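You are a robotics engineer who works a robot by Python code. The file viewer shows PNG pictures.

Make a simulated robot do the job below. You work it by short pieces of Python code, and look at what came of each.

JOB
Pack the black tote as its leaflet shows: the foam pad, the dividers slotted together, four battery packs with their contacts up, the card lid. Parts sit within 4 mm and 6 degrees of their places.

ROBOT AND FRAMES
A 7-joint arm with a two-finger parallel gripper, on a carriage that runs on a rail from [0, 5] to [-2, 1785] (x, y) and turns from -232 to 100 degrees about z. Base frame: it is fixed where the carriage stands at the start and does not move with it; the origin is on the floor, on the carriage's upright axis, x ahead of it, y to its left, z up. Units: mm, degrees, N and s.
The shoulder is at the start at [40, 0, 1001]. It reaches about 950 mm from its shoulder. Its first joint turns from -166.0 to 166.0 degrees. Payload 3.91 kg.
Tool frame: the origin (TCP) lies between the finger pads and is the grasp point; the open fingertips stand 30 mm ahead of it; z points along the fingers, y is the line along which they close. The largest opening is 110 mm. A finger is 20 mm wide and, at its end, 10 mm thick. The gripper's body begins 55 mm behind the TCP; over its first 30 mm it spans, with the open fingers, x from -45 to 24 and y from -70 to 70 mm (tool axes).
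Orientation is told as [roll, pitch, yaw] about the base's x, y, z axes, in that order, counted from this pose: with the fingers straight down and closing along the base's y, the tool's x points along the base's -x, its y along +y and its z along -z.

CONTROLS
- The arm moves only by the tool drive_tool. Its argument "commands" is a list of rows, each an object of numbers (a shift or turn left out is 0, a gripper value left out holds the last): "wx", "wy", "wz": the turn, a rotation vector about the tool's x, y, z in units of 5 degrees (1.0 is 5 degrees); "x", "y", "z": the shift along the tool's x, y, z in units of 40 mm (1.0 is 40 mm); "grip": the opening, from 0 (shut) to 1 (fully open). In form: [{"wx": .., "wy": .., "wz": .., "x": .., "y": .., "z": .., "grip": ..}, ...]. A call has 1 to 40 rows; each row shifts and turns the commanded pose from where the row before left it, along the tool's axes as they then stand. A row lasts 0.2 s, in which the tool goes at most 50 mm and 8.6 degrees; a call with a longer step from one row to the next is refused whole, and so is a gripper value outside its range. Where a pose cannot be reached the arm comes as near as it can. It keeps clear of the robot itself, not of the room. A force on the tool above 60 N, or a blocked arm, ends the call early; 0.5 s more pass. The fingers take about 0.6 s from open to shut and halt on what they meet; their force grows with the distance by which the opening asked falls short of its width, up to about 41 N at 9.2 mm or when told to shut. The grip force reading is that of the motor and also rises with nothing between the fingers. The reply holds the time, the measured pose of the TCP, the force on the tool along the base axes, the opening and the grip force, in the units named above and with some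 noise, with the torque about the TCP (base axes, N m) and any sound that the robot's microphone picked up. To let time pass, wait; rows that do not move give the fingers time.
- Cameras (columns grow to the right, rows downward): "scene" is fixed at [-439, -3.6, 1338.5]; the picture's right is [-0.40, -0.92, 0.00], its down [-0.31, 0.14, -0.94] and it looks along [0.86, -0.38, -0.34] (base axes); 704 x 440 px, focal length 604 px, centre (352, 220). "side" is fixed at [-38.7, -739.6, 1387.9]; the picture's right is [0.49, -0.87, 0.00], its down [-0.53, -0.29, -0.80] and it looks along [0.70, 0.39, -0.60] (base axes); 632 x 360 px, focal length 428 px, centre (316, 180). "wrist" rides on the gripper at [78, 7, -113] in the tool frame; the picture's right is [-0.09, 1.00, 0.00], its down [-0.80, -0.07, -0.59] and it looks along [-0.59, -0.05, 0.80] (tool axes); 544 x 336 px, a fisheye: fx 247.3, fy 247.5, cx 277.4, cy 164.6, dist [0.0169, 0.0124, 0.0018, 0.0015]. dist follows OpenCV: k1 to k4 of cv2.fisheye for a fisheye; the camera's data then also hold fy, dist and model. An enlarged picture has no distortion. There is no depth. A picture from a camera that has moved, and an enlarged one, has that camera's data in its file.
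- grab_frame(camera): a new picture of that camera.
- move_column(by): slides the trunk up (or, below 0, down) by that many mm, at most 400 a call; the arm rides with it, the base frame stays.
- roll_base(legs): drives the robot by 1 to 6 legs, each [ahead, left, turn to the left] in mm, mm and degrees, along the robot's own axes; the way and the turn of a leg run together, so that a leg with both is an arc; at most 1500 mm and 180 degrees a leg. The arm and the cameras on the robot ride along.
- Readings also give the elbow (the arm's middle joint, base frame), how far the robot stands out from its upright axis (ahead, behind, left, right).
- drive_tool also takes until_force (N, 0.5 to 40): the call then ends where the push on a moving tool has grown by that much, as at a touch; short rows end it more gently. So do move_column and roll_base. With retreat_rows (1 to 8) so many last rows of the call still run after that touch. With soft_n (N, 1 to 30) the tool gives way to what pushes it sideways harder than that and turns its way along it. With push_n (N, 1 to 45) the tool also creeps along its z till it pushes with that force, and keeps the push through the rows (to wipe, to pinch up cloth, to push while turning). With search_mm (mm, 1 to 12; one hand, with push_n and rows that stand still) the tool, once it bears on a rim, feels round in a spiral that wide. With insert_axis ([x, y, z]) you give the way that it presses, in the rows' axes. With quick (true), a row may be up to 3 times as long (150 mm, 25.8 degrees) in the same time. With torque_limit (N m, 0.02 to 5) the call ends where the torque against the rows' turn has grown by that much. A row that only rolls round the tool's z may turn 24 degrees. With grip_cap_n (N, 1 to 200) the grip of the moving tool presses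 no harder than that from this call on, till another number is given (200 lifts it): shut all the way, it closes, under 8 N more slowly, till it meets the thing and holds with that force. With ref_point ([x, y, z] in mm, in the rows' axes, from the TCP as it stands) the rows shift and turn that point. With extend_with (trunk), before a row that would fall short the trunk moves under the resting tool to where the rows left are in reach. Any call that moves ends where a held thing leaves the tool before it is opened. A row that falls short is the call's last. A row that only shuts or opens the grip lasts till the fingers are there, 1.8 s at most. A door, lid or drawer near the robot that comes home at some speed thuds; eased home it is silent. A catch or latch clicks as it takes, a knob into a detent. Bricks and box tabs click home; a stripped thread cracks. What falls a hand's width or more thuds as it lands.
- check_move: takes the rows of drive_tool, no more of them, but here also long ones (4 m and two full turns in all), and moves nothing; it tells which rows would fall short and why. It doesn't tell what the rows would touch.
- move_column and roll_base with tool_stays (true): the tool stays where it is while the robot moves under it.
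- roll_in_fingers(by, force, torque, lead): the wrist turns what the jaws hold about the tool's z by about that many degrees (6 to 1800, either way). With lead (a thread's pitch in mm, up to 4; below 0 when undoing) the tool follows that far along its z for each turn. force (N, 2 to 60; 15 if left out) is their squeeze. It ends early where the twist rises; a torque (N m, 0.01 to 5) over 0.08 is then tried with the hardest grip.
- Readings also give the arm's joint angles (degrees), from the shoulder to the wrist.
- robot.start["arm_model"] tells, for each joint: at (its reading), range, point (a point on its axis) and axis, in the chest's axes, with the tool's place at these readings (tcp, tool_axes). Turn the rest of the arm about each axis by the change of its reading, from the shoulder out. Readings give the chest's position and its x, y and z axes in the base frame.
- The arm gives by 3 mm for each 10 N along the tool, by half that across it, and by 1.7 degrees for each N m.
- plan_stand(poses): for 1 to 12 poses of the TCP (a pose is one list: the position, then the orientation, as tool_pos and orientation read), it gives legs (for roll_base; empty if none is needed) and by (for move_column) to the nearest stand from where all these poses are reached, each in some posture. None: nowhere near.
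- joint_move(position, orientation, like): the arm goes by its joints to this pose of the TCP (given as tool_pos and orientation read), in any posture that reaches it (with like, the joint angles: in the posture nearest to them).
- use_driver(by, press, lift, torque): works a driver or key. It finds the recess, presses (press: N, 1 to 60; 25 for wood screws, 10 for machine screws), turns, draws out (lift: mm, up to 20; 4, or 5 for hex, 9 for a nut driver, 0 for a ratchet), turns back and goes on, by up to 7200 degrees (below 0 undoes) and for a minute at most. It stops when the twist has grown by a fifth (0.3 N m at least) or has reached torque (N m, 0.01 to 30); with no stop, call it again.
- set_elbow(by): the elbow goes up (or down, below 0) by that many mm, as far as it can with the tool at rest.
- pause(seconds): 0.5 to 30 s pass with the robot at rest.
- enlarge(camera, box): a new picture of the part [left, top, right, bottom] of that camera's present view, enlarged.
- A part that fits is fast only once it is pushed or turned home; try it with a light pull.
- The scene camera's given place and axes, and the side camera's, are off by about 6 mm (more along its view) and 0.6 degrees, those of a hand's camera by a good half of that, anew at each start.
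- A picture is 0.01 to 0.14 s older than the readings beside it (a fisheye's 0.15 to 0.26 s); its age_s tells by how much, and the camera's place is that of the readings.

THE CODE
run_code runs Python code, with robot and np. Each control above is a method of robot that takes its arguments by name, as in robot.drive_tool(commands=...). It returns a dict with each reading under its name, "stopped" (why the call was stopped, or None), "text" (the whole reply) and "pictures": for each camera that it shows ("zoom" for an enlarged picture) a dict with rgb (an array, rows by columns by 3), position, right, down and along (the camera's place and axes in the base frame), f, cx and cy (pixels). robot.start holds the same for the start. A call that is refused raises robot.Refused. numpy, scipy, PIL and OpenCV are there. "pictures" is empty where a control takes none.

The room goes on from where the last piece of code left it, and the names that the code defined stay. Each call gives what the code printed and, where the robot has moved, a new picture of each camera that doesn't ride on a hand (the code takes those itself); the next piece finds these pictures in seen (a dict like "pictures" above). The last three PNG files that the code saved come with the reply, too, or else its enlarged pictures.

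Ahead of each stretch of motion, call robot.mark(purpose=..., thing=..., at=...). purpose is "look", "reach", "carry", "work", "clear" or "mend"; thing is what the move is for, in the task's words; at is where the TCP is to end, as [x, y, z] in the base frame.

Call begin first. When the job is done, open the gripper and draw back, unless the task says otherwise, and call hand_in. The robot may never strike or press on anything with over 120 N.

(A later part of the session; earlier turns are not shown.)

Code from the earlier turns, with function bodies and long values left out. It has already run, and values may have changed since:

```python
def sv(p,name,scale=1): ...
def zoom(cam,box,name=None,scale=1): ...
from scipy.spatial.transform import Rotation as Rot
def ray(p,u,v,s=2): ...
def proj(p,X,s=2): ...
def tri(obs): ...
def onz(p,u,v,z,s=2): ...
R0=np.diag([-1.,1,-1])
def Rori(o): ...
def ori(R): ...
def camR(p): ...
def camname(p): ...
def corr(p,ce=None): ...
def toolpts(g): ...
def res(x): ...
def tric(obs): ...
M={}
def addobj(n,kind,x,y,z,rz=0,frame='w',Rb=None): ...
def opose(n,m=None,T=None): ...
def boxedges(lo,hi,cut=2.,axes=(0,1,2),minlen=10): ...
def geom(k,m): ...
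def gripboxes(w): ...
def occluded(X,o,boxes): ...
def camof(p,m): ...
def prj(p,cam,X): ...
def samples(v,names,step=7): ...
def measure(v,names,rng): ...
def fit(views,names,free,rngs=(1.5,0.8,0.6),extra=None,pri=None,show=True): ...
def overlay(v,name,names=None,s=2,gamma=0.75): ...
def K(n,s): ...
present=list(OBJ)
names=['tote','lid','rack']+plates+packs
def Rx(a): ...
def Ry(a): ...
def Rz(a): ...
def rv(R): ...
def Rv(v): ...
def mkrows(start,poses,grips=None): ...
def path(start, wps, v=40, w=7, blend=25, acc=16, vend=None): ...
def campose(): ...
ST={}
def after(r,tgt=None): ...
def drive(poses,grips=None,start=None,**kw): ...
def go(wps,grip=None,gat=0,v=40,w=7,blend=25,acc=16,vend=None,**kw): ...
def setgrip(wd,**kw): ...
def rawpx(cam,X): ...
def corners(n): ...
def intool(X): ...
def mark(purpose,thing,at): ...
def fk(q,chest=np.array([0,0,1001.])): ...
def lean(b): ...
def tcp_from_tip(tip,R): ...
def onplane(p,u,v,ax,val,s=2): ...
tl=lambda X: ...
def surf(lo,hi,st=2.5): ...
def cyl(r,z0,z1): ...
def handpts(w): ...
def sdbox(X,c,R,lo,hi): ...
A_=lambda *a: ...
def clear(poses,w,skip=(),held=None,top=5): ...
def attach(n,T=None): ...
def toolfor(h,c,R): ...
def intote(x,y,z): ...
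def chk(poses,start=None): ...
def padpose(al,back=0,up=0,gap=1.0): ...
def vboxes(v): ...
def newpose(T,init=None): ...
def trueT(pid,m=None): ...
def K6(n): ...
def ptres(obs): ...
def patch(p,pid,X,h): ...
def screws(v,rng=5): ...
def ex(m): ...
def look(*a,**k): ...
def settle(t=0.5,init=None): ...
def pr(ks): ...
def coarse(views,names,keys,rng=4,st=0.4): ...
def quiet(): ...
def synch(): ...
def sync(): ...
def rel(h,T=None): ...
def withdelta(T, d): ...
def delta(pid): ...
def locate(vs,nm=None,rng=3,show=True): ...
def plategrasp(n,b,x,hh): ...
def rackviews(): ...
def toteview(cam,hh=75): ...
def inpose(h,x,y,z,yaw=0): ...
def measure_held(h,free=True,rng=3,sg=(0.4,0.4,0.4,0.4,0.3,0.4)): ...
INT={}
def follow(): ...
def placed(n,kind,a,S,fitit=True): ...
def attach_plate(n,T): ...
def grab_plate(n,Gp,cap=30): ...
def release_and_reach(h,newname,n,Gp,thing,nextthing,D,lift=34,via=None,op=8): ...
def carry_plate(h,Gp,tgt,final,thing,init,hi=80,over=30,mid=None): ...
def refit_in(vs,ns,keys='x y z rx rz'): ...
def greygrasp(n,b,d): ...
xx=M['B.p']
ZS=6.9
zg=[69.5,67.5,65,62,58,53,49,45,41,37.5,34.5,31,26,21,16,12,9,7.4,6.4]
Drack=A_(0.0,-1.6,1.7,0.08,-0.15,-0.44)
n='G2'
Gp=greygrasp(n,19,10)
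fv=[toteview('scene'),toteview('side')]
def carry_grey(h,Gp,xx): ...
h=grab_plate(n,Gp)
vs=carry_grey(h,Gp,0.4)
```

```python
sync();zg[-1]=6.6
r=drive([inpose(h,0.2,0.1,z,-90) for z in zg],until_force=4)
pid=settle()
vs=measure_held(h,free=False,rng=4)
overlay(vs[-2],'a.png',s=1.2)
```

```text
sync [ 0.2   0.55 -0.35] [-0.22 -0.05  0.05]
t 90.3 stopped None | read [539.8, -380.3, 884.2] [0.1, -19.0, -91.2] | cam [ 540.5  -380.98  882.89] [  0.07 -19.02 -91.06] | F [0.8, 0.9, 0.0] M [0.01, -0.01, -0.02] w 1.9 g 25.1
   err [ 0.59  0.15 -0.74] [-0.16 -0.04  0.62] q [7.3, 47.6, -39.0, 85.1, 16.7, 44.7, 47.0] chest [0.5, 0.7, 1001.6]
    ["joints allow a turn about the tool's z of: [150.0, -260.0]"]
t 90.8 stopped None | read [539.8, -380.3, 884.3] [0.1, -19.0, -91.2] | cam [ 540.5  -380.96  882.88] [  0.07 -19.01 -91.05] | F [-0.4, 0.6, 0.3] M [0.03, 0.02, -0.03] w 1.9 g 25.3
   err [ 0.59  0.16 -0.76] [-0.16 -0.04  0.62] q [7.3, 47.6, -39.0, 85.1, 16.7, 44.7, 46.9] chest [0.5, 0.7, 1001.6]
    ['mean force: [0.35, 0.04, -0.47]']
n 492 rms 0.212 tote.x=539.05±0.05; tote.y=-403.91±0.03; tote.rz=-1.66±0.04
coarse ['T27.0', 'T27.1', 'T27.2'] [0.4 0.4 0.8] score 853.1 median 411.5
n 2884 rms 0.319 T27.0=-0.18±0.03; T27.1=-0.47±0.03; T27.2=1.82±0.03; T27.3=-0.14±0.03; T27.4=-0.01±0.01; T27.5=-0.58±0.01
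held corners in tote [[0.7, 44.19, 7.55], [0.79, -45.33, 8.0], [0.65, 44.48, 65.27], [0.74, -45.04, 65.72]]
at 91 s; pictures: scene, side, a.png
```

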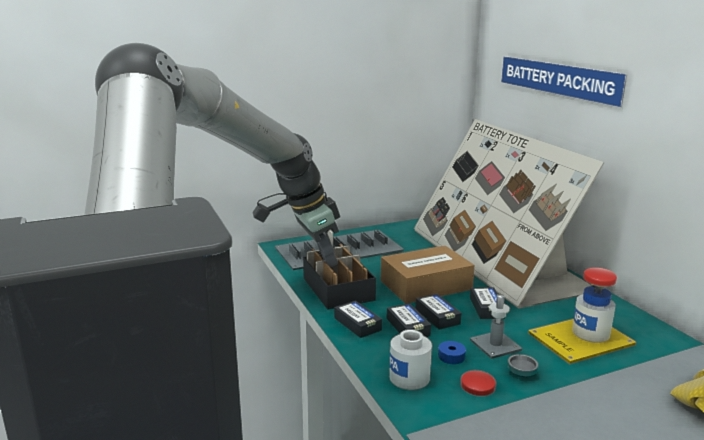

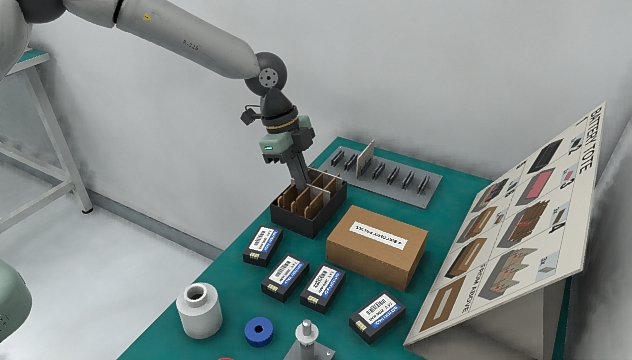

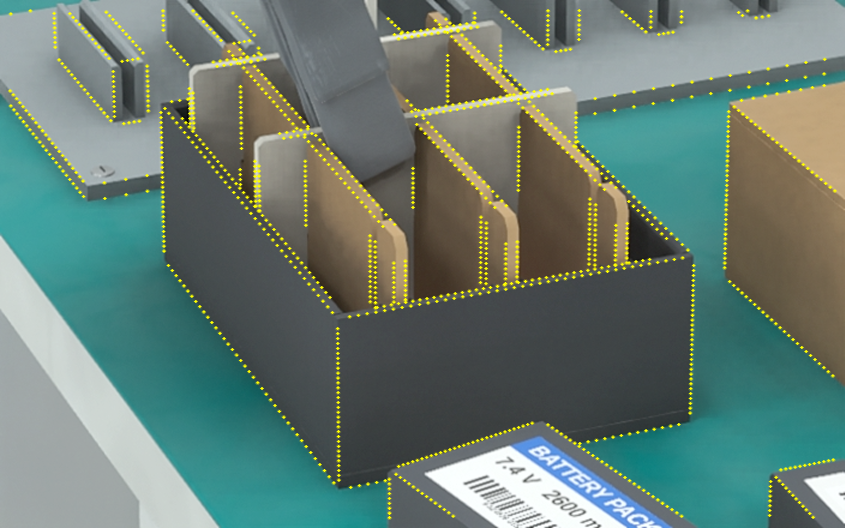

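```python
n='G3';Gp=greygrasp(n,23.5,8.5)
vs=release_and_reach(h,'G2T',n,Gp,'grey divider','grey divider',Drack,op=13)
INT['G2T']=(A_(0.6,0,6.95),Rz(-90));follow()
fv=[toteview('scene'),toteview('side')]
fit(fv,['tote'],K('tote','x y rz'));follow()
refit_in(fv+vs,['B1T','B2T','B3T','G1T','G2T'])
overlay(vs[1],'a.png',s=1.2)
```

```text
x0 -12.220399382233605 span 23.77091697159889 reach 729.5909133636281
sync [ 0.4  -0.3   1.06] [-0.29 -0.05  0.04]
t 91.4 stopped None | read [539.8, -380.3, 884.3] [0.1, -19.0, -91.2] | cam [ 540.51 -381.06  882.97] [  0.07 -19.01 -91.05] | F [0.0, -0.1, -0.4] M [0.0, 0.02, 0.02] w 12.8 g 0.1
   err [ 0.19  0.37 -1.72] [0.14 0.01 0.58] q [7.4, 47.6, -39.0, 85.1, 16.7, 44.7, 46.9] chest [0.5, 0.7, 1001.6]
    ['mean force: [-0.51, 0.25, -0.12]', "joints allow a turn about the tool's z of: [150.0, -260.0]"]
clear: fing-B2T 2.5@0; fing-B3T 4.7@0; fing-G2T 4.9@0; fing-tote 26.9@0; fing-B1T 31.5@0 (3 rows)
clear: fing-G3 8.4@16; fing-hG3 25.8@16; fing-hG2 26.4@16; fing-hB1 27.2@16; fing-B1T 30.1@6 (17 rows)
t 95.7 stopped None | read [696.1, -442.4, 880.5] [0.0, -23.3, -0.2] | cam [ 695.69 -443.81  880.88] [  0.02 -23.24  -0.22] | F [-0.2, -0.3, -0.5] M [0.0, -0.02, 0.0] w 21.7 g 0.2
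   err [ 0.87  1.51 -1.92] [0.24 0.12 0.33] q [37.8, 67.8, 0.7, 34.6, 15.4, 59.7, -43.1] chest [0.5, 0.7, 1001.6]
    ["joints allow a turn about the tool's z of: [220.0, -140.0]"]
t 96.2 stopped None | read [696.0, -442.5, 880.7] [0.0, -23.3, -0.2] | cam [ 695.51 -443.86  881.12] [  0.01 -23.26  -0.23] | F [0.2, 0.1, 0.3] M [0.01, -0.02, 0.0] w 21.7 g 0.0
   err [ 0.69  1.47 -1.68] [0.23 0.1  0.31] q [37.9, 67.7, 0.7, 34.7, 15.4, 59.7, -43.1] chest [0.5, 0.7, 1001.6]
    ['mean force: [-0.13, -0.3, -0.32]']
coarse ['T28.0', 'T28.1', 'T28.2'] [-1.   0.2 -1. ] score 192.5 median 93.6
n 300 rms 0.296 T28.0=-0.95±0.11; T28.1=-1.42±0.09; T28.2=0.68±0.15; T28.3=0.06±0.05; T28.4=-0.01±0.10; T28.5=-0.47±0.04
off [-0.44  1.18 -0.88] [ 0.07  0.23 -0.3 ]
n 407 rms 0.234 tote.x=539.08±0.06; tote.y=-403.91±0.04; tote.rz=-1.67±0.04
B1T [  0.45 -30.13   6.9 ] [-0.06  0.04 -0.02]
B2T [ 0.49 -0.03  6.88] [ 0.14 -0.   -0.03]
B3T [ 0.4  29.92  6.91] [ 0.17 -0.    0.01]
G1T [52.47  0.2   6.93] [ -0.14   0.04 -90.11]
G2T [ 0.98 -0.39  6.83] [  0.09   0.   -89.99]
at 96 s; pictures: scene, side, a.png
```

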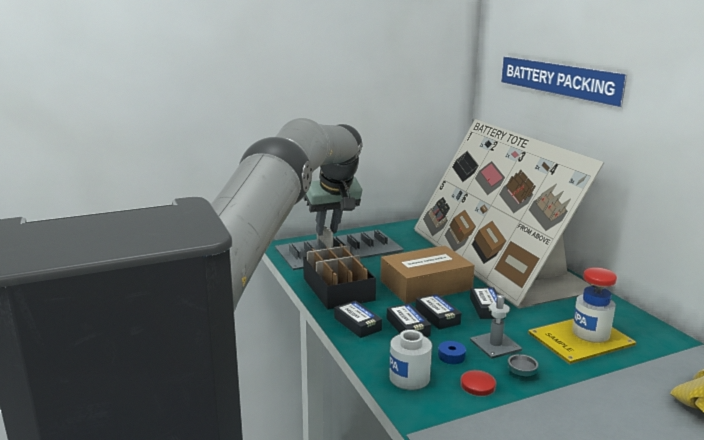

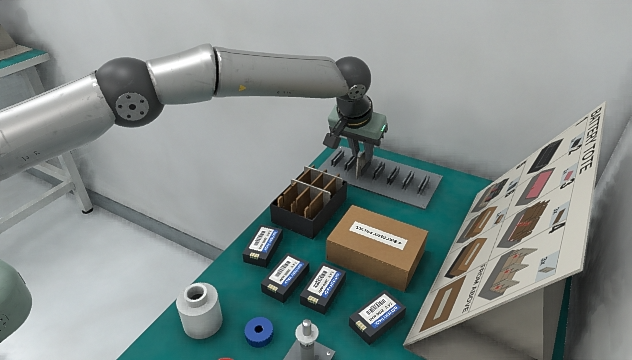

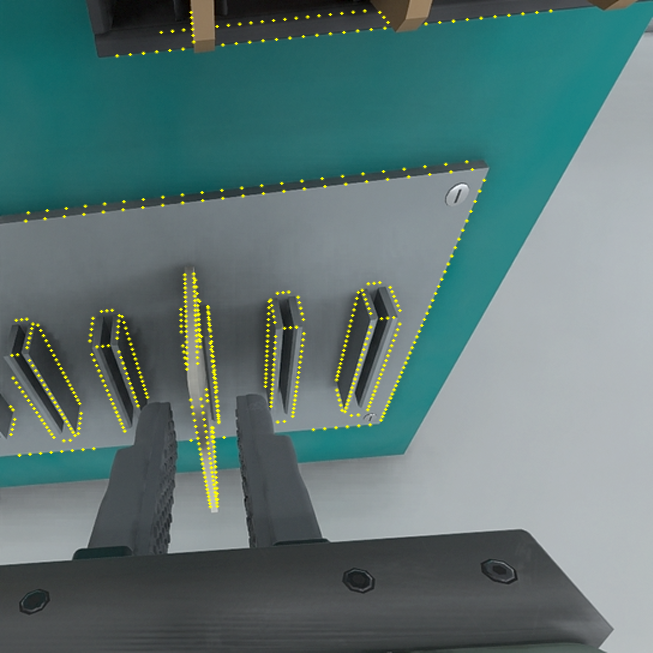

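```python
h=grab_plate(n,Gp)
vs=carry_grey(h,Gp,-51.4)
refit_in(vs,['B1T','B2T','B3T','G1T','G2T'])
overlay(vs[-2],'a.png',s=1.2)
```

```text
sync [-0.26  0.05 -1.  ] [ 0.28  0.1  -0.16]
t 97.7 stopped None | read [695.8, -445.2, 883.1] [-0.1, -23.5, 0.2] | cam [ 694.55 -447.2   882.  ] [ -0.11 -23.49   0.25] | F [-0.1, 0.6, -0.3] M [0.03, 0.02, 0.01] w 1.8 g 24.7
   err [-0.45 -0.74 -0.68] [-0.1   0.01  0.61] q [38.1, 67.8, 0.9, 34.5, 15.4, 59.7, -43.8] chest [0.5, 0.7, 1001.6]
    ["joints allow a turn about the tool's z of: [220.0, -140.0]"]
t 98.2 stopped None | read [695.8, -445.2, 883.0] [-0.1, -23.5, 0.2] | cam [ 694.55 -447.21  881.99] [ -0.1  -23.48   0.24] | F [-0.3, -0.3, 0.7] M [0.0, 0.04, 0.02] w 1.8 g 25.1
   err [-0.45 -0.74 -0.69] [-0.09  0.02  0.6 ] q [38.1, 67.8, 0.9, 34.5, 15.4, 59.7, -43.8] chest [0.5, 0.7, 1001.6]
    ['mean force: [0.32, -0.11, -0.11]']
coarse ['T29.0', 'T29.1', 'T29.2'] [ 0.8  1.6 -0. ] score 208.2 median 111.3
sync [-0.58 -0.45  0.09] [-0.12 -0.12  0.16]
G3H.x=8.09; G3H.y=0.00; G3H.z=80.30; T29.0=-0.12; T29.1=0.29; T29.2=0.77; T29.3=-0.03; T29.4=-0.13; T29.5=-0.44
clear: fing-B3T 0.7@0; fing-B2T 2.2@0; fing-tote 4.7@0 (1 rows)
clear: held-B1T 5.9@14; held-B3T 5.9@14; held-B2T 6.0@14; held-tote 23.0@14; held-G2T 24.0@9 (15 rows)
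check: every row is in reach
t 102.0 stopped None | read [490.5, -377.8, 947.3] [-0.1, -23.4, -91.2] | cam [ 489.86 -377.86  946.59] [ -0.13 -23.33 -91.13] | F [0.6, 0.3, -0.1] M [0.0, -0.01, -0.01] w 1.8 g 25.4
   err [ 1.43 -0.31 -1.68] [0.29 0.11 0.5 ] q [2.1, 37.2, -44.3, 94.9, 9.1, 42.5, 48.5] chest [0.3, -0.5, 1000.0]
    ["joints allow a turn about the tool's z of: [160.0, -260.0]"]
t 102.5 stopped None | read [490.6, -377.6, 947.5] [0.0, -23.4, -91.2] | cam [ 489.97 -377.77  946.89] [ -0.09 -23.34 -91.1 ] | F [-0.1, -0.3, -0.5] M [-0.02, 0.0, 0.02] w 1.8 g 25.9
   err [ 1.55 -0.21 -1.38] [0.29 0.08 0.53] q [2.1, 37.2, -44.3, 94.9, 9.1, 42.5, 48.4] chest [0.3, -0.5, 1000.0]
    ['mean force: [-0.39, -0.23, -0.22]']
n 401 rms 0.214 tote.x=539.07±0.06; tote.y=-403.94±0.04; tote.rz=-1.67±0.05
coarse ['T30.0', 'T30.1', 'T30.2'] [-0.  -0.   1.6] score 1117.4 median 475.7
n 3269 rms 0.255 T30.0=-0.22±0.04; T30.1=-0.17±0.05; T30.2=1.30±0.04; T30.3=-0.22±0.02; T30.4=0.01±0.01; T30.5=-0.46±0.01; G3H.x=7.69±0.06; G3H.y=0.03±0.04; G3H.z=80.37±0.08; G3H.rx=-0.03±0.08; G3H.ry=-0.23±0.13; G3H.rz=0.01±0.07
held corners in tote [[-50.17, 44.23, 70.37], [-50.05, -45.29, 70.62], [-50.05, 44.4, 128.08], [-49.93, -45.12, 128.34]]
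B1T [  0.47 -30.01   6.94] [ 0.01  0.04 -0.05]
B2T [0.52 0.   6.92] [ 0.15 -0.   -0.01]
B3T [ 0.47 29.95  6.92] [ 0.21 -0.    0.04]
G1T [52.53  0.32  6.88] [ -0.12   0.04 -90.04]
G2T [ 0.96 -0.38  6.89] [  0.17  -0.   -89.98]
at 103 s; pictures: scene, side, a.png
```

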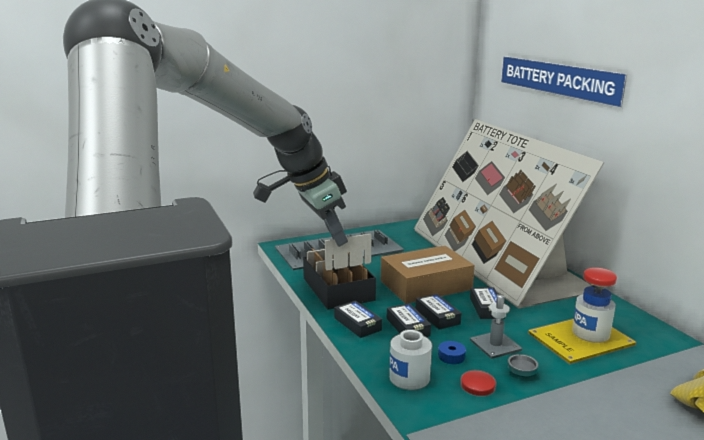

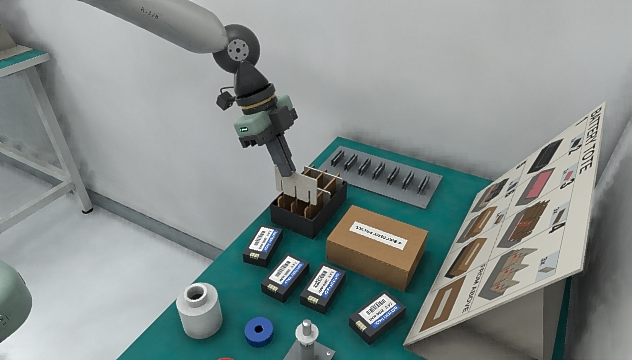

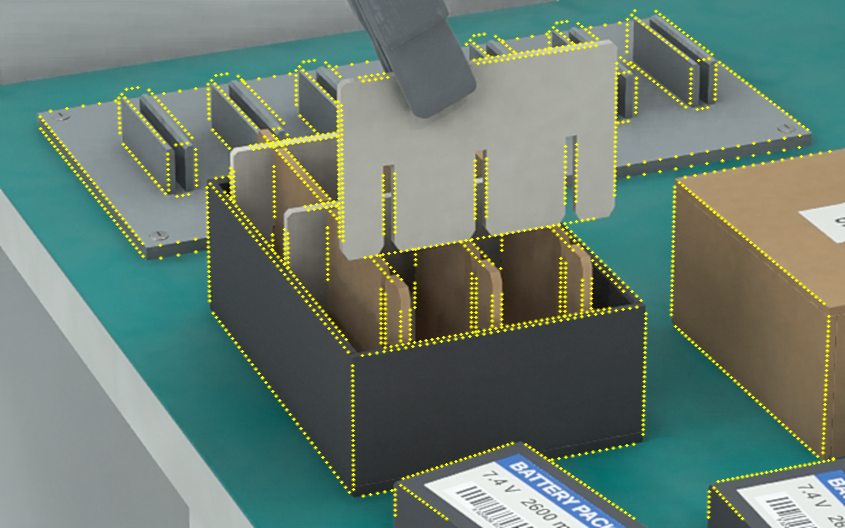

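```python
sync();zg[-1]=6.7
r=drive([inpose(h,-51.5,0.1,z,-90) for z in zg],until_force=4)
pid=settle()
vs=measure_held(h,free=False,rng=4)
overlay(vs[-2],'a.png',s=1.2)
```

```text
sync [ 1.33 -0.38 -0.08] [0.06 0.08 0.07]
t 106.8 stopped None | read [488.0, -376.5, 884.8] [-0.2, -23.5, -91.2] | cam [ 488.06 -376.89  883.65] [ -0.08 -23.42 -91.02] | F [-0.6, 0.1, 0.4] M [-0.03, -0.01, -0.03] w 1.8 g 25.5
   err [-0.19  0.6  -0.81] [-0.02  0.11  0.63] q [3.9, 42.0, -41.3, 98.0, 11.6, 34.9, 48.5] chest [0.3, -0.5, 1000.0]
    ["joints allow a turn about the tool's z of: [160.0, -270.0]"]
t 107.3 stopped None | read [488.0, -376.5, 884.8] [0.0, -23.3, -91.2] | cam [ 488.08 -376.85  883.68] [ -0.07 -23.38 -91.02] | F [0.4, -0.3, -0.5] M [0.0, 0.03, 0.01] w 1.8 g 25.8
   err [-0.17  0.64 -0.79] [0.01 0.09 0.63] q [3.9, 42.0, -41.2, 98.0, 11.6, 34.9, 48.5] chest [0.3, -0.5, 1000.0]
    ['mean force: [-0.18, -0.81, -0.6]']
n 461 rms 0.235 tote.x=538.98±0.05; tote.y=-403.82±0.03; tote.rz=-1.72±0.04
coarse ['T31.0', 'T31.1', 'T31.2'] [ 0.8 -0.   0.4] score 721.7 median 328.1
n 2637 rms 0.36 T31.0=0.77±0.04; T31.1=0.24±0.06; T31.2=1.88±0.05; T31.3=-0.13±0.03; T31.4=0.10±0.02; T31.5=-0.57±0.02
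held corners in tote [[-51.14, 45.43, 7.75], [-50.98, -44.09, 7.95], [-50.96, 45.56, 65.47], [-50.79, -43.96, 65.66]]
at 107 s; pictures: scene, side, a.png
```

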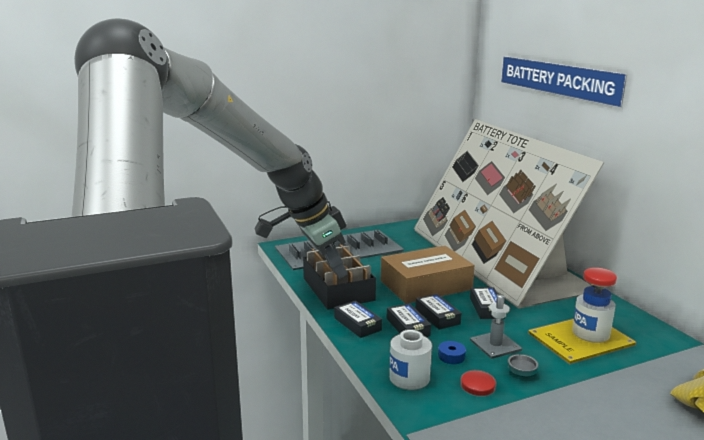

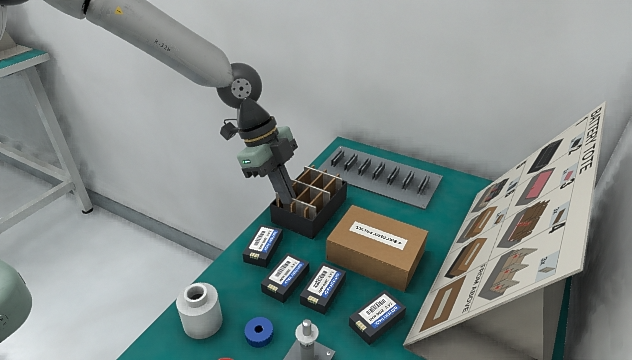

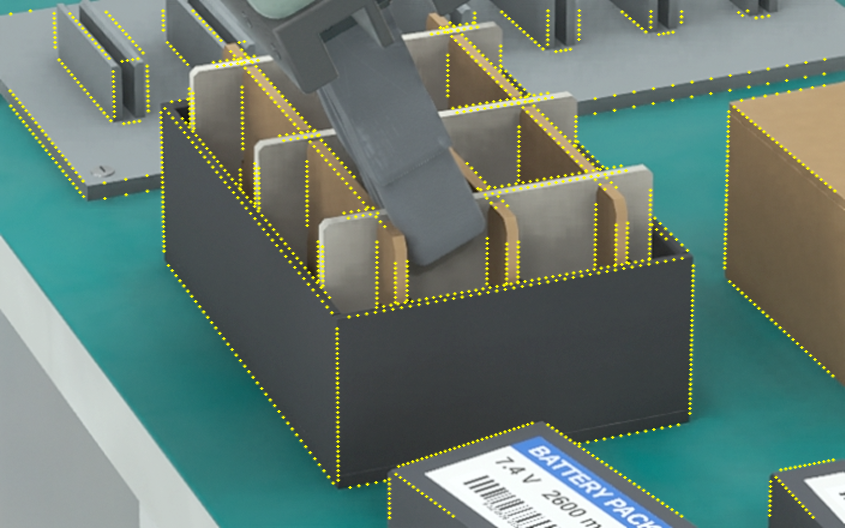

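```python
RP=np.array([[0,-1,0],[0,0,1.],[-1,0,0]])
def packgrasp(n,th,D,low=3.2):
    c,R=opose(n);Rg=R@lean(th);s,co=np.sin(np.radians(th)),np.cos(np.radians(th))
    return tcp_from_tip(c+R@A_(-M['b.L']/2+D-10*co,0,low+10*s),Rg),Rg
def packpose(h,x,y,z):
    R=opose('tote')[1]@RP
    return toolfor(h,intote(x,y,z)-R@A_(M['b.L']/2,0,M['b.H']/2),R)
cells={'b1':(26.7,-15,19),'b2':(-25.1,-15,11.5),'b3':(26.7,15,19),'b4':(-25.1,15,11.5)}
Tn=trueT(ST['pid'])
for nm,(x,y,D) in cells.items():
    g=packgrasp(nm,15,D);hh=attach(nm,g);print(nm,g[0],ori(g[1]))
    clear([g],56,top=6)
    fin=packpose(hh,x,y,6.9 if D>15 else 6.9+D+1.5);ab=packpose(hh,x,y,72);print(fin[0],ori(fin[1]));clear([fin],52,skip=[nm],held=hh)
    ps0=[(Tn[0]+[0,0,50],Tn[1]),(g[0]+[0,0,60],g[1]),g]
    ps=path(g,[(g[0]+[0,0,70],g[1],30),(ab[0]+[0,0,25],ab[1],25),ab],w=8,vend=7);clear(ps[2:],45,skip=[nm],held=hh)
    chk(ps0+ps+[fin],Tn)
quiet()
```

```text
b1 [ 363.98 -390.18  835.72] [  0.   -15.    10.77]
clear: fing-table 2.5@0; fing-b1 5.6@0; fing-b2 7.5@0; cam-bottle 31.5@0; body-b2 59.1@0; body-bottle 63.8@0 (1 rows)
[ 565.93 -396.16  886.18] [-0.   75.   88.28]
clear: held-padT -0.3@0; held-G2T 1.7@0; held-G1T 1.8@0; held-B2T 2.0@0; held-B1T 2.2@0 (1 rows)
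clear: held-B3T -1.5@7; held-B2T 6.1@10; held-G2T 7.6@17; held-G1T 7.7@17; held-B1T 7.7@17 (18 rows)
check: every row is in reach
b2 [ 312.48 -456.79  835.72] [ -0.   -15.    -2.33]
clear: fing-table 2.5@0; fing-b2 5.6@0; fing-b3 8.1@0; body-bottle 26.9@0; fing-cap 29.2@0; fing-bottle 34.0@0 (1 rows)
[ 514.15 -394.6   906.68] [ 0.   75.   88.28]
clear: held-G2T 1.9@0; held-B2T 2.0@0; held-B1T 2.1@0; held-padT 12.6@0; held-tote 14.9@0 (1 rows)
clear: held-B1T 4.5@8; held-B2T 7.4@10; held-G2T 7.6@18; held-tote 17.0@9; held-B3T 21.3@10 (19 rows)
check: every row is in reach
b3 [ 331.49 -525.92  835.72] [  0.   -15.     0.72]
clear: fing-table 2.5@0; fing-b3 5.6@0; fing-b2 7.0@0; fing-b4 23.2@0; body-stem 27.2@0; cam-stem 30.7@0 (1 rows)
[ 566.83 -366.17  886.18] [ 0.   75.   88.28]
clear: held-padT -0.3@0; held-G2T 1.7@0; held-G1T 1.8@0; held-B3T 1.9@0; held-B2T 2.2@0 (1 rows)
clear: held-B1T -1.5@7; held-B2T 4.6@10; held-G2T 7.6@18; held-G1T 7.6@18; held-B3T 7.7@18 (19 rows)
check: every row is in reach
b4 [ 318.01 -608.76  835.72] [  0.   -15.   -21.22]
clear: fing-table 2.5@0; fing-b4 5.6@0; fing-b3 19.1@0; body-stem 21.5@0; body-sample 21.8@0; cam-stem 22.2@0 (1 rows)
[ 515.05 -364.61  906.68] [ 0.   75.   88.28]
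clear: held-B3T 1.9@0; held-G2T 1.9@0; held-B2T 2.2@0; held-padT 12.6@0; held-tote 14.9@0 (1 rows)
clear: held-B1T 4.2@12; held-lid 4.3@6; held-G2T 7.6@20; held-B3T 7.7@20; held-B2T 7.8@20 (21 rows)
check: every row is in reach
at 107 s; pictures: scene, side, q.png
```

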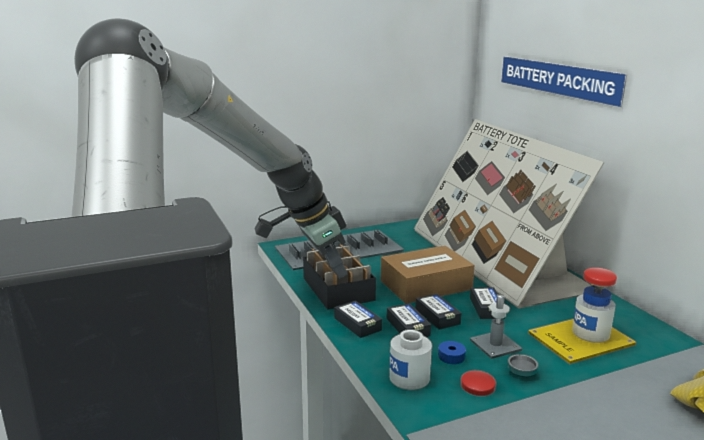

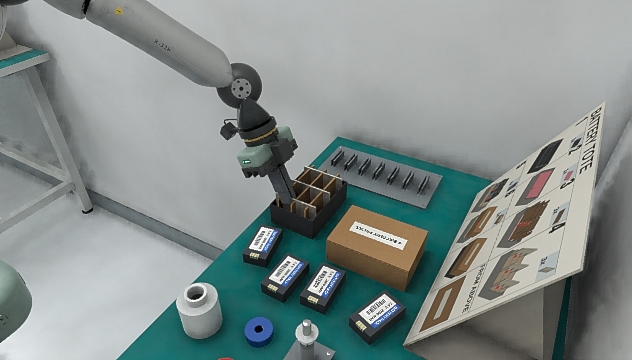

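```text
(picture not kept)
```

```python
sync();present.remove(h);placed('G3T','G',A_(-51.1,0.5,6.95),Rz(-90))
p,Rt=ST['cmd'];mark('clear','grey divider',p+[0,0,40]);setgrip(13)
n='b1';g=packgrasp(n,15,cells[n][2]);pre=(g[0]+[0,0,32],g[1])
ps=path(ST['cmd'],[(p+[0,0,48],Rt,20),(pre[0]+[10,0,55],Rz(-12)@pre[1],35),pre],vend=8,acc=12,w=8);gs=[None]*len(ps);gs[3]=56
clear(ps[:3],13);clear(ps[3:],56)
mark('reach','battery pack',g[0]);drive(ps,gs);pid=settle(init=2)
def packviews(n):
    return [look('wrist',corners(n),pad=20),toteview('wrist',65),look('wrist',corners('lid'))]
fv=[toteview('scene'),toteview('side')]
fit(fv,['tote'],K('tote','x y rz'));follow()
vs=packviews(n);locate(vs,rng=4)
refit_in(fv+vs,['B1T','B2T','B3T','G1T','G2T','G3T'])
T=trueT(pid);print('off',T[0]-pre[0],rv(T[1]@pre[1].T))
overlay(vs[0],'a.png',s=1.2)
```

```text
sync [0.6  0.88 1.1 ] [-0.12  0.19  0.06]
t 107.9 stopped None | read [488.3, -376.5, 884.9] [0.0, -23.4, -91.7] | cam [ 487.57 -376.01  883.88] [ -0.07 -23.43 -91.61] | F [0.2, 0.3, 0.4] M [0.04, -0.01, 0.0] w 13.1 g 0.0
   err [-1.28  0.6  -1.68] [ 0.08 -0.09 -0.02] q [3.8, 42.2, -41.4, 97.8, 11.7, 35.2, 49.0] chest [0.3, -0.5, 1000.0]
    ['mean force: [0.03, 0.03, 0.36]', "joints allow a turn about the tool's z of: [160.0, -270.0]"]
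clear: fing-B3T 3.5@0; fing-G3T 4.8@0; fing-B2T 5.7@0; fing-tote 13.9@0; fing-B1T 33.3@0 (3 rows)
clear: fing-b1 13.8@14; fing-b2 15.4@14; fing-B3T 31.8@3; fing-G3T 31.9@2; fing-table 34.5@14 (15 rows)
t 112.0 stopped None | read [362.4, -389.5, 865.7] [0.1, -15.4, 10.7] | cam [ 363.55 -390.05  865.41] [  0.08 -15.38  10.75] | F [0.1, -1.0, -0.4] M [-0.01, -0.04, -0.01] w 55.7 g 0.1
   err [-0.43  0.14 -2.3 ] [ 0.14 -0.36 -0.  ] q [61.5, 29.6, 6.8, 110.1, 18.6, 35.8, -81.2] chest [0.3, -0.5, 1000.0]
    ["joints allow a turn about the tool's z of: [290.0, -160.0]"]
t 112.5 stopped None | read [362.2, -389.5, 865.7] [0.1, -15.4, 10.7] | cam [ 363.43 -390.03  865.38] [  0.09 -15.36  10.69] | F [1.5, 0.3, 0.1] M [0.0, 0.0, 0.01] w 55.7 g 0.1
   err [-0.55  0.16 -2.34] [ 0.16 -0.34 -0.06] q [61.5, 29.6, 6.8, 110.1, 18.6, 35.8, -81.1] chest [0.3, -0.5, 1000.0]
    ['mean force: [-0.26, 0.04, -0.29]']
n 308 rms 0.21 tote.x=539.07±0.07; tote.y=-403.83±0.04; tote.rz=-1.72±0.05
coarse ['T32.0', 'T32.1', 'T32.2'] [ 0.4 -0.   2. ] score 300.3 median 74.3
n 627 rms 0.309 T32.0=-0.01±0.06; T32.1=1.27±0.03; T32.2=1.73±0.06; T32.3=0.08±0.02; T32.4=-0.17±0.03; T32.5=-0.41±0.02
B1T [  0.18 -29.93   6.96] [ 0.01  0.04 -0.14]
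B2T [0.2  0.04 6.89] [ 0.15  0.   -0.11]
B3T [ 0.05 29.81  6.91] [ 0.03  0.   -0.08]
G1T [52.37  0.31  6.85] [  0.38   0.04 -89.92]
G2T [ 0.91 -0.34  6.8 ] [  0.51  -0.   -89.93]
G3T [-51.07   0.43   6.75] [  0.24   0.   -90.2 ]
off [-0.55  1.43 -0.6 ] [ 0.23 -0.51 -0.46]
at 112 s; pictures: scene, side, a.png
```

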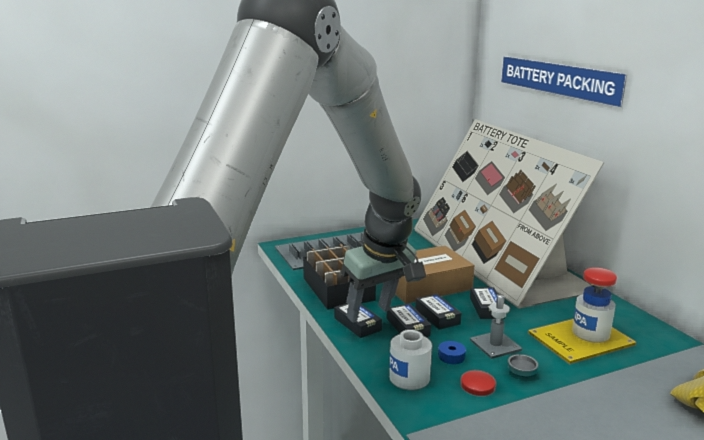

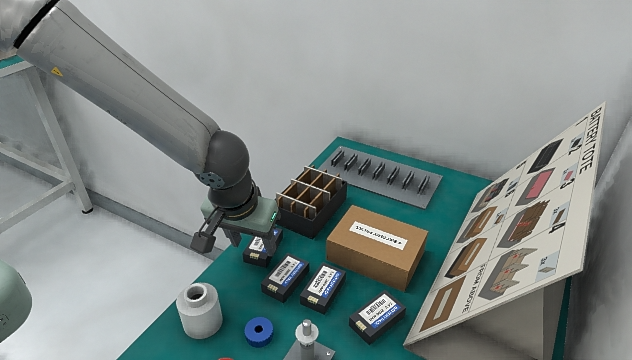

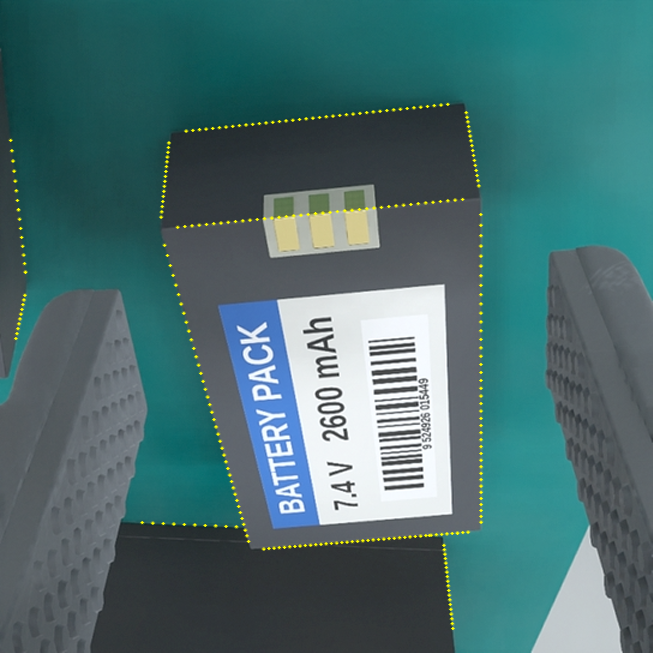

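```python
src8=r'''
def grab_pack(n,g):
    sync();ps=path(ST['cmd'],[g],v=14,vend=5)
    r=drive(ps+[g,g],[None]*(len(ps)+1)+[0],grip_cap_n=38)
    pid=settle();vs=packviews(n);locate(vs,rng=3,show=False)
    fit(vs,names,K6(f'T{pid}')+K(n,'x y rz'),rngs=(1.0,0.6))
    T=trueT(pid);names.remove(n);present.remove(n);h=attach(n,T);present.append(h);sync()
    return h
def inhand(h):
    c,R=opose(h);tip=(A_(0,0,30)-c)@R;e=Rot.from_matrix(R.T@R0.T).as_euler('xyz',degrees=True)
    low=max(((A_(s,0,30)-c)@R)[0] for s in(-10,10))+M['b.L']/2
    print('tip in pack',tip,'lean',e,'depth',round(low,2));return low
def measure_pack(h):
    v=look('wrist',corners(h),pad=12);hk=K(h,'x y z rx ry rz')
    fit([v],[h],hk,rngs=(1.5,0.8,0.5),pri={k:(M[k],1.) for k in hk},show=False)
    vs=measure_held(h,free=False,rng=4);inhand(h)
    c,R=rel(h);print('pack foot',c+R@A_(M['b.L']/2,0,M['b.H']/2),'tilt',rv(R@RP.T))
    return [v]+vs
def carry_pack(h,g,x,y,init,hi=135,over=36):
    ab=packpose(h,x,y,72)
    ps=path(ST['cmd'],[(g[0]+[0,0,40],g[1],20),(g[0]+[14,8,hi],Rv(rv(ab[1]@g[1].T)*0.12)@g[1],50),(ab[0]+[0,0,over],ab[1],25),ab],w=8,vend=7,acc=12)
    clear(ps[3:],45,held=h);chk(ps)
    mark('carry','battery pack',packpose(h,x,y,7)[0])
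    drive(ps);settle(init=init)
    return measure_pack(h)
'''
open('lib8.py','w').write(src8);exec(src8)
h=grab_pack(n,g);inhand(h)
vs=carry_pack(h,g,26.6,-15,init=22)
overlay(vs[0],'a.png',s=1.2);overlay(vs[-2],'b.png',s=1.3)
```

```text
sync [-0.55  1.43 -0.6 ] [ 0.23 -0.51 -0.46]
t 114.4 stopped None | read [362.7, -390.5, 834.5] [0.0, -14.6, 11.3] | cam [ 363.95 -391.97  835.29] [ -0.08 -14.65  11.35] | F [0.6, -0.1, -0.9] M [0.0, 0.02, 0.0] w 44.2 g 41.1
   err [-0.03 -1.79 -0.42] [-0.14  0.33  0.56] q [61.4, 33.2, 6.9, 110.2, 18.3, 32.3, -82.2] chest [0.3, -0.5, 1000.0]
    ['mean force: [-0.25, -0.26, 0.01]', "joints allow a turn about the tool's z of: [290.0, -160.0]"]
t 114.9 stopped None | read [362.7, -390.5, 834.5] [0.0, -14.6, 11.3] | cam [ 363.95 -391.97  835.29] [ -0.08 -14.65  11.35] | F [0.5, -0.3, -0.2] M [0.03, 0.01, -0.05] w 44.2 g 41.1
   err [-0.03 -1.79 -0.42] [-0.14  0.33  0.56] q [61.4, 33.2, 6.9, 110.2, 18.3, 32.3, -82.2] chest [0.3, -0.5, 1000.0]
    ['mean force: [0.02, -0.12, 0.05]']
coarse ['T33.0', 'T33.1', 'T33.2'] [ 0.2  0.6 -1.8] score 133.5 median 42.7
n 264 rms 0.271 T33.0=-0.19±0.44; T33.1=1.44±0.33; T33.2=-0.07±0.12; T33.3=0.07±0.05; T33.4=-0.11±0.08; T33.5=-0.37±0.10; b1.x=401.26±0.44; b1.y=-383.39±0.30; b1.rz=10.76±0.15
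sync [-0.22 -0.35 -0.49] [-0.08  0.22  0.19]
tip in pack [-30.53   0.     5.27] lean [ -0.03 -14.77   0.2 ] depth 19.09
clear: held-G1T 7.6@17; held-B1T 7.7@17; held-B2T 7.7@17; held-G2T 7.8@17; held-G3T 27.6@8 (18 rows)
check: every row is in reach
t 119.4 stopped None | read [566.2, -396.5, 948.9] [1.4, 75.0, 90.1] | cam [ 564.57 -397.01  949.15] [ 1.71 74.95 90.49] | F [-0.1, 0.2, -1.9] M [0.03, 0.01, -0.01] w 44.2 g 40.6
   err [-1.34 -0.36 -1.93] [0.28 0.24 0.52] q [5.8, 47.0, -21.1, 92.6, -83.3, 54.8, -44.9] chest [0.4, -0.5, 1000.0]
    ["joints allow a turn about the tool's z of: [220.0, -120.0]"]
t 119.9 stopped None | read [566.2, -396.5, 949.2] [1.3, 74.9, 90.1] | cam [ 564.5  -396.93  949.39] [ 1.67 74.91 90.45] | F [-0.4, -0.1, -0.7] M [0.04, 0.0, -0.04] w 44.2 g 41.0
   err [-1.41 -0.28 -1.69] [0.32 0.23 0.53] q [5.8, 46.9, -21.1, 92.6, -83.2, 54.8, -44.9] chest [0.4, -0.5, 1000.0]
    ['mean force: [0.07, 0.32, -1.36]']
n 325 rms 0.219 tote.x=539.00±0.09; tote.y=-403.84±0.06; tote.rz=-1.72±0.07
coarse ['T34.0', 'T34.1', 'T34.2'] [ 0.8  0.8 -0.4] score 246.2 median 93.1
n 1879 rms 0.263 T34.0=1.19±0.10; T34.1=-0.18±0.07; T34.2=0.40±0.10; T34.3=0.14±0.03; T34.4=0.03±0.02; T34.5=-0.56±0.02
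held corners in tote [[26.3, -26.42, 150.63], [26.32, -26.77, 70.73], [26.21, -3.83, 150.53], [26.23, -4.19, 70.63]]
tip in pack [-30.31  -0.14   5.04] lean [  0.23 -15.48   0.42] depth 19.28
pack foot [ 26.27 -15.48  70.68] tilt [-0.26 -0.01  0.22]
at 120 s; pictures: scene, side, a.png, b.png
```

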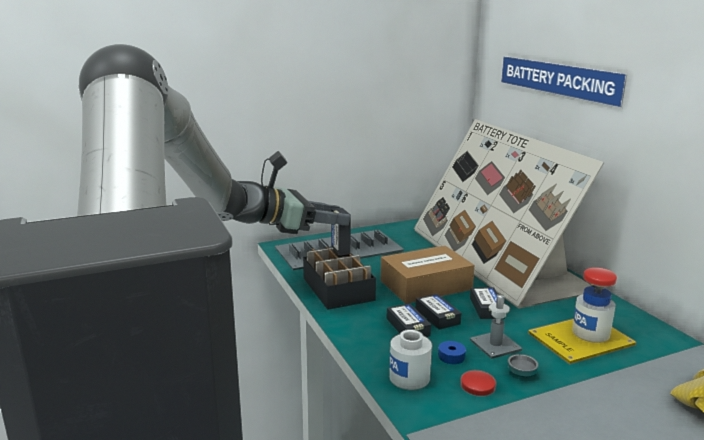

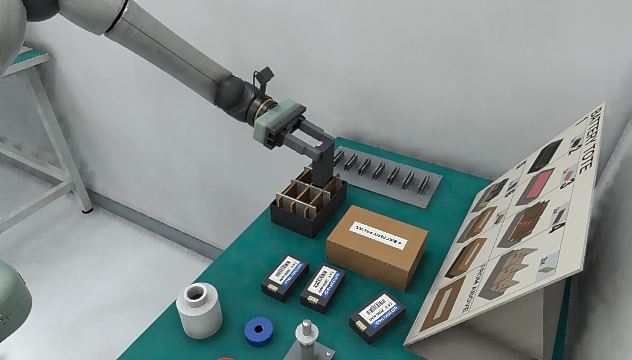

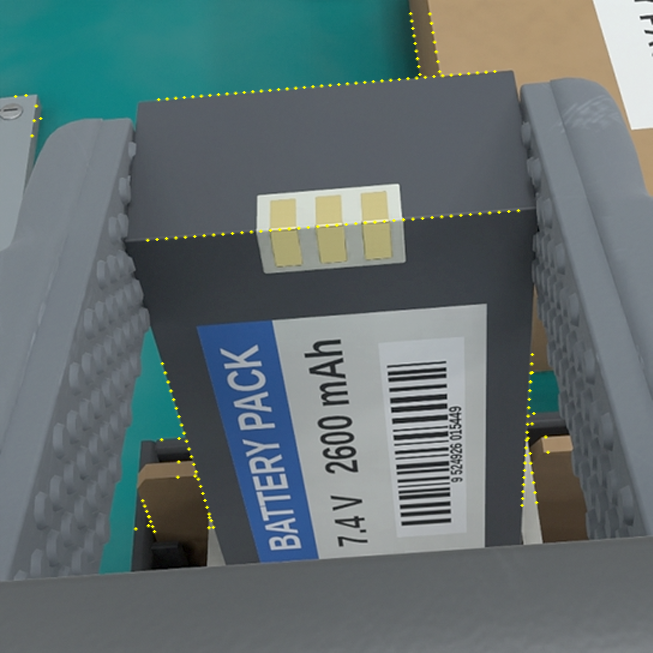

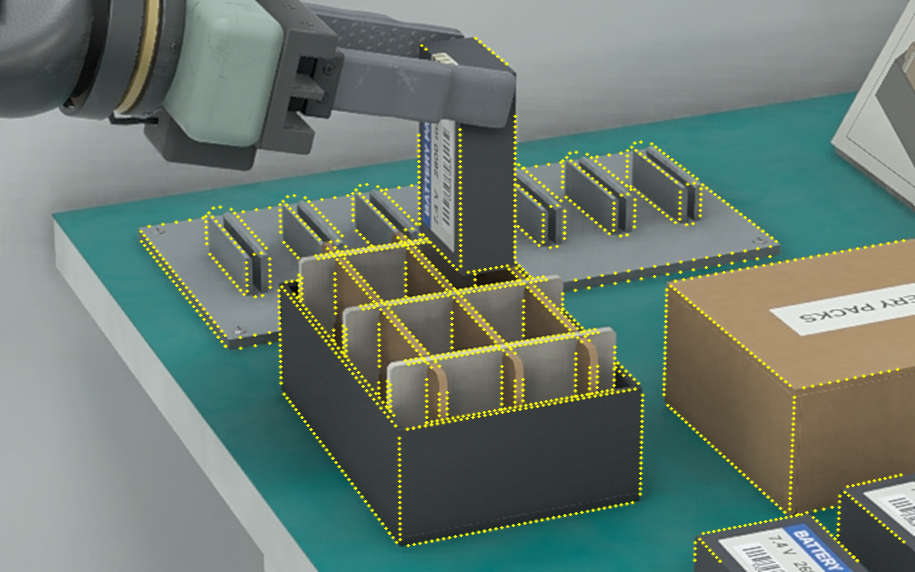

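```python
sync()
def lower_pack(h,x,y,zend):
    zz=[69,66,62]+list(np.arange(57,zend+5,-5))+[zend+2.5,zend+0.8,zend]
    r=drive([packpose(h,x,y,z) for z in zz],until_force=4);settle()
    return measure_pack(h)
vs=lower_pack(h,26.3,-15,6.7)
overlay(vs[-2],'a.png',s=1.2)
```

```text
sync [-0.22 -0.46 -1.29] [ 0.46  0.26 -0.03]
t 123.3 stopped None | read [564.8, -396.6, 886.1] [0.8, 75.0, 89.6] | cam [ 564.69 -396.9   887.33] [ 0.79 75.05 89.52] | F [0.4, 0.4, 1.0] M [0.01, -0.07, 0.01] w 44.2 g 40.9
   err [-1.15  0.09  1.42] [-0.54 -0.26  0.69] q [5.7, 53.8, -21.3, 92.1, -84.9, 54.0, -37.6] chest [0.3, -0.4, 1000.0]
    ["joints allow a turn about the tool's z of: [210.0, -130.0]"]
t 123.8 stopped None | read [564.8, -396.5, 886.1] [0.8, 75.1, 89.5] | cam [ 564.7  -396.83  887.24] [ 0.77 75.12 89.5 ] | F [0.2, -0.4, 1.7] M [-0.03, -0.08, 0.01] w 44.2 g 40.6
   err [-1.13  0.16  1.33] [-0.61 -0.27  0.7 ] q [5.6, 53.8, -21.3, 92.1, -85.0, 54.0, -37.5] chest [0.3, -0.4, 1000.0]
    ['mean force: [0.52, -0.07, 0.53]']
n 408 rms 0.231 tote.x=539.04±0.06; tote.y=-403.85±0.04; tote.rz=-1.70±0.05
coarse ['T35.0', 'T35.1', 'T35.2'] [-1.2 -0.  -0.8] score 607.4 median 245.0
n 2312 rms 0.286 T35.0=-0.03±0.06; T35.1=0.01±0.05; T35.2=-0.24±0.07; T35.3=0.20±0.02; T35.4=0.12±0.01; T35.5=-0.52±0.02
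held corners in tote [[25.26, -26.01, 88.06], [25.46, -26.63, 8.16], [25.2, -3.42, 87.88], [25.39, -4.05, 7.98]]
tip in pack [-30.18  -0.07   4.9 ] lean [  0.22 -15.52   0.4 ] depth 19.41
pack foot [ 25.42 -15.34   8.07] tilt [-0.45 -0.14  0.16]
at 124 s; pictures: scene, side, a.png
```

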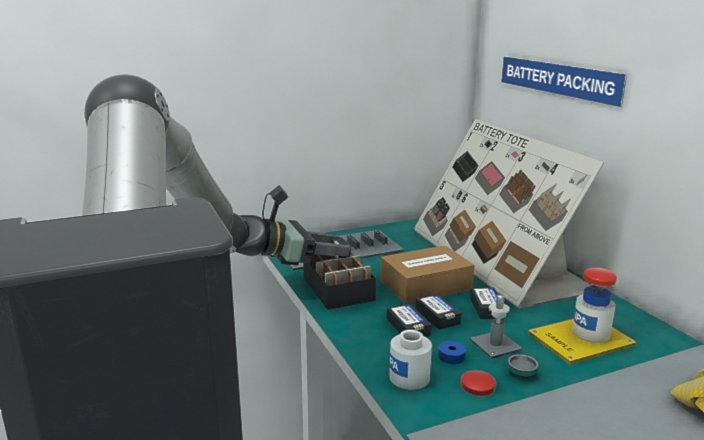

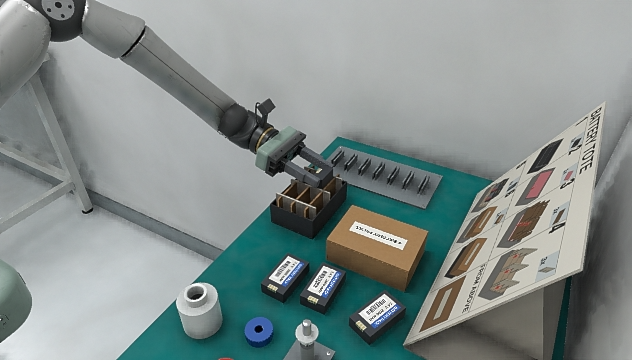

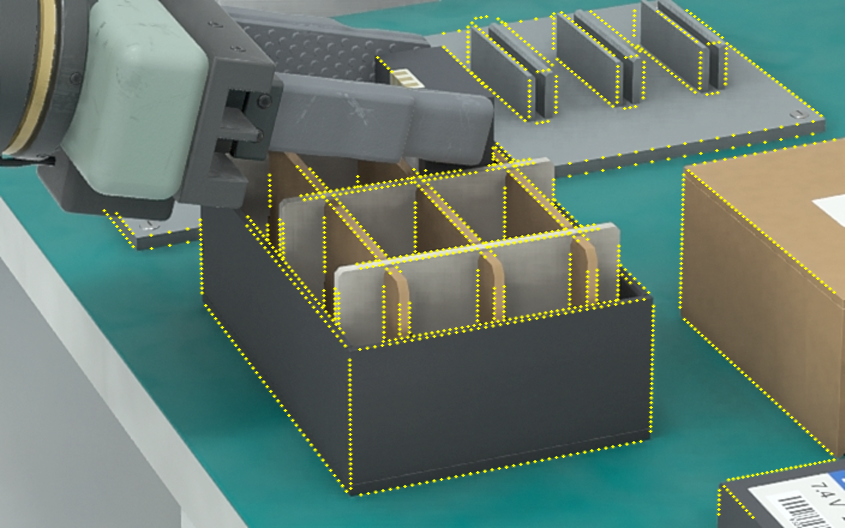

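```python
def release_pack_reach(h,newname,n,g,thing='battery pack',op=56,up=32,init=32,hi=70):
    sync();c,R=rel(h);foot=c+R@A_(M['b.L']/2,0,M['b.H']/2);foot[2]=7.6
    present.remove(h);placed(newname,'b',foot-RP@A_(M['b.L']/2,0,M['b.H']/2),RP,fitit=False)
    p,Rt=ST['cmd'];mark('clear','battery pack',p+[0,10,45]);setgrip(56)
    pre=(g[0]+[0,0,up],g[1])
    ps=path(ST['cmd'],[(A_(p[0],p[1]+10,M['zt']+138),Rt,20),(pre[0]+[10,5,hi],Rv(rv(Rt@g[1].T)*0.1)@g[1],40),pre],vend=8,acc=12,w=8);gs=[None]*len(ps)
    if op!=56: gs[4]=op
    clear(ps[:4],56);clear(ps[4:],op);chk(ps)
    mark('reach',thing,g[0]);drive(ps,gs);pid=settle(init=init)
    fv=[toteview('scene',90),toteview('side',90)]
    fit(fv,['tote'],K('tote','x y rz'));follow()
    vs=packviews(n);locate(vs,rng=4)
    ks=K(newname,'x y z rx ry rz');fit(fv+vs,[newname],ks,rngs=(1.5,0.8,0.5),pri={k:(M[k],1.) for k in ks},show=False)
    INT[newname]=rel(newname);follow();names.append(newname);c,R=INT[newname]
    print(newname,'centre',c+R@A_(0,0,M['b.H']/2),'tilt',rv(R@RP.T))
    T=trueT(pid);print('off',T[0]-pre[0],rv(T[1]@pre[1].T))
    return vs,fv
n='b2';g=packgrasp(n,15,12)
vs,fv=release_pack_reach(h,'b1T',n,g)
overlay(fv[1],'a.png',s=1.3)
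```

```text
sync [-1.16  0.16  1.08] [-0.41 -0.15  0.18]
t 124.4 stopped None | read [564.9, -395.3, 885.2] [0.8, 75.1, 89.5] | cam [ 564.39 -396.45  886.48] [ 0.87 75.08 89.62] | F [-0.8, -0.2, 0.6] M [0.0, 0.03, 0.01] w 56.1 g 0.1
   err [-0.28  0.37 -0.52] [-0.16 -0.09  0.54] q [5.6, 54.0, -21.3, 92.1, -85.0, 54.0, -37.3] chest [0.3, -0.5, 1000.0]
    ['mean force: [-0.29, -0.01, 0.52]', "joints allow a turn about the tool's z of: [210.0, -130.0]"]
clear: fing-b1T 5.4@0; fing-G1T 11.8@0; fing-G2T 12.2@0; fing-B2T 15.3@0; fing-B1T 16.4@0 (4 rows)
clear: fing-b2 15.2@16; fing-b3 19.2@16; fing-b1T 32.7@0; fing-table 34.5@16; fing-cap 39.8@16 (17 rows)
check: every row is in reach
t 129.0 stopped None | read [314.2, -457.0, 867.2] [-0.2, -14.8, -1.7] | cam [ 312.75 -456.47  866.03] [ -0.17 -14.72  -1.56] | F [-0.7, 0.1, 0.6] M [-0.01, -0.02, 0.0] w 56.1 g 0.0
   err [-0.23  0.33 -1.69] [-0.15  0.29  0.72] q [70.5, 32.3, 8.2, 105.1, 14.6, 36.6, -73.3] chest [0.3, -0.4, 1000.0]
    ["joints allow a turn about the tool's z of: [280.0, -160.0]"]
t 129.5 stopped None | read [314.2, -457.1, 867.4] [-0.2, -14.8, -1.6] | cam [ 312.84 -456.68  866.22] [ -0.21 -14.71  -1.52] | F [0.0, -0.1, 0.3] M [0.02, -0.03, -0.02] w 56.1 g 0.0
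   err [-0.14  0.13 -1.5 ] [-0.19  0.3   0.75] q [70.4, 32.3, 8.1, 105.1, 14.5, 36.6, -73.3] chest [0.3, -0.5, 1000.0]
    ['mean force: [-0.48, 0.2, -0.4]']
n 348 rms 0.219 tote.x=539.05±0.07; tote.y=-403.82±0.05; tote.rz=-1.73±0.05
coarse ['T36.0', 'T36.1', 'T36.2'] [ 0.8 -0.8 -0.4] score 191.7 median 41.0
n 397 rms 0.34 T36.0=1.18±0.08; T36.1=0.64±0.05; T36.2=0.99±0.10; T36.3=0.04±0.04; T36.4=-0.26±0.05; T36.5=-0.50±0.03
b1T centre [ 24.97 -14.81  47.18] tilt [-0.16 -0.02 -0.13]
off [ 1.04  0.77 -0.51] [-0.15  0.03  0.25]
at 129 s; pictures: scene, side, a.png
```

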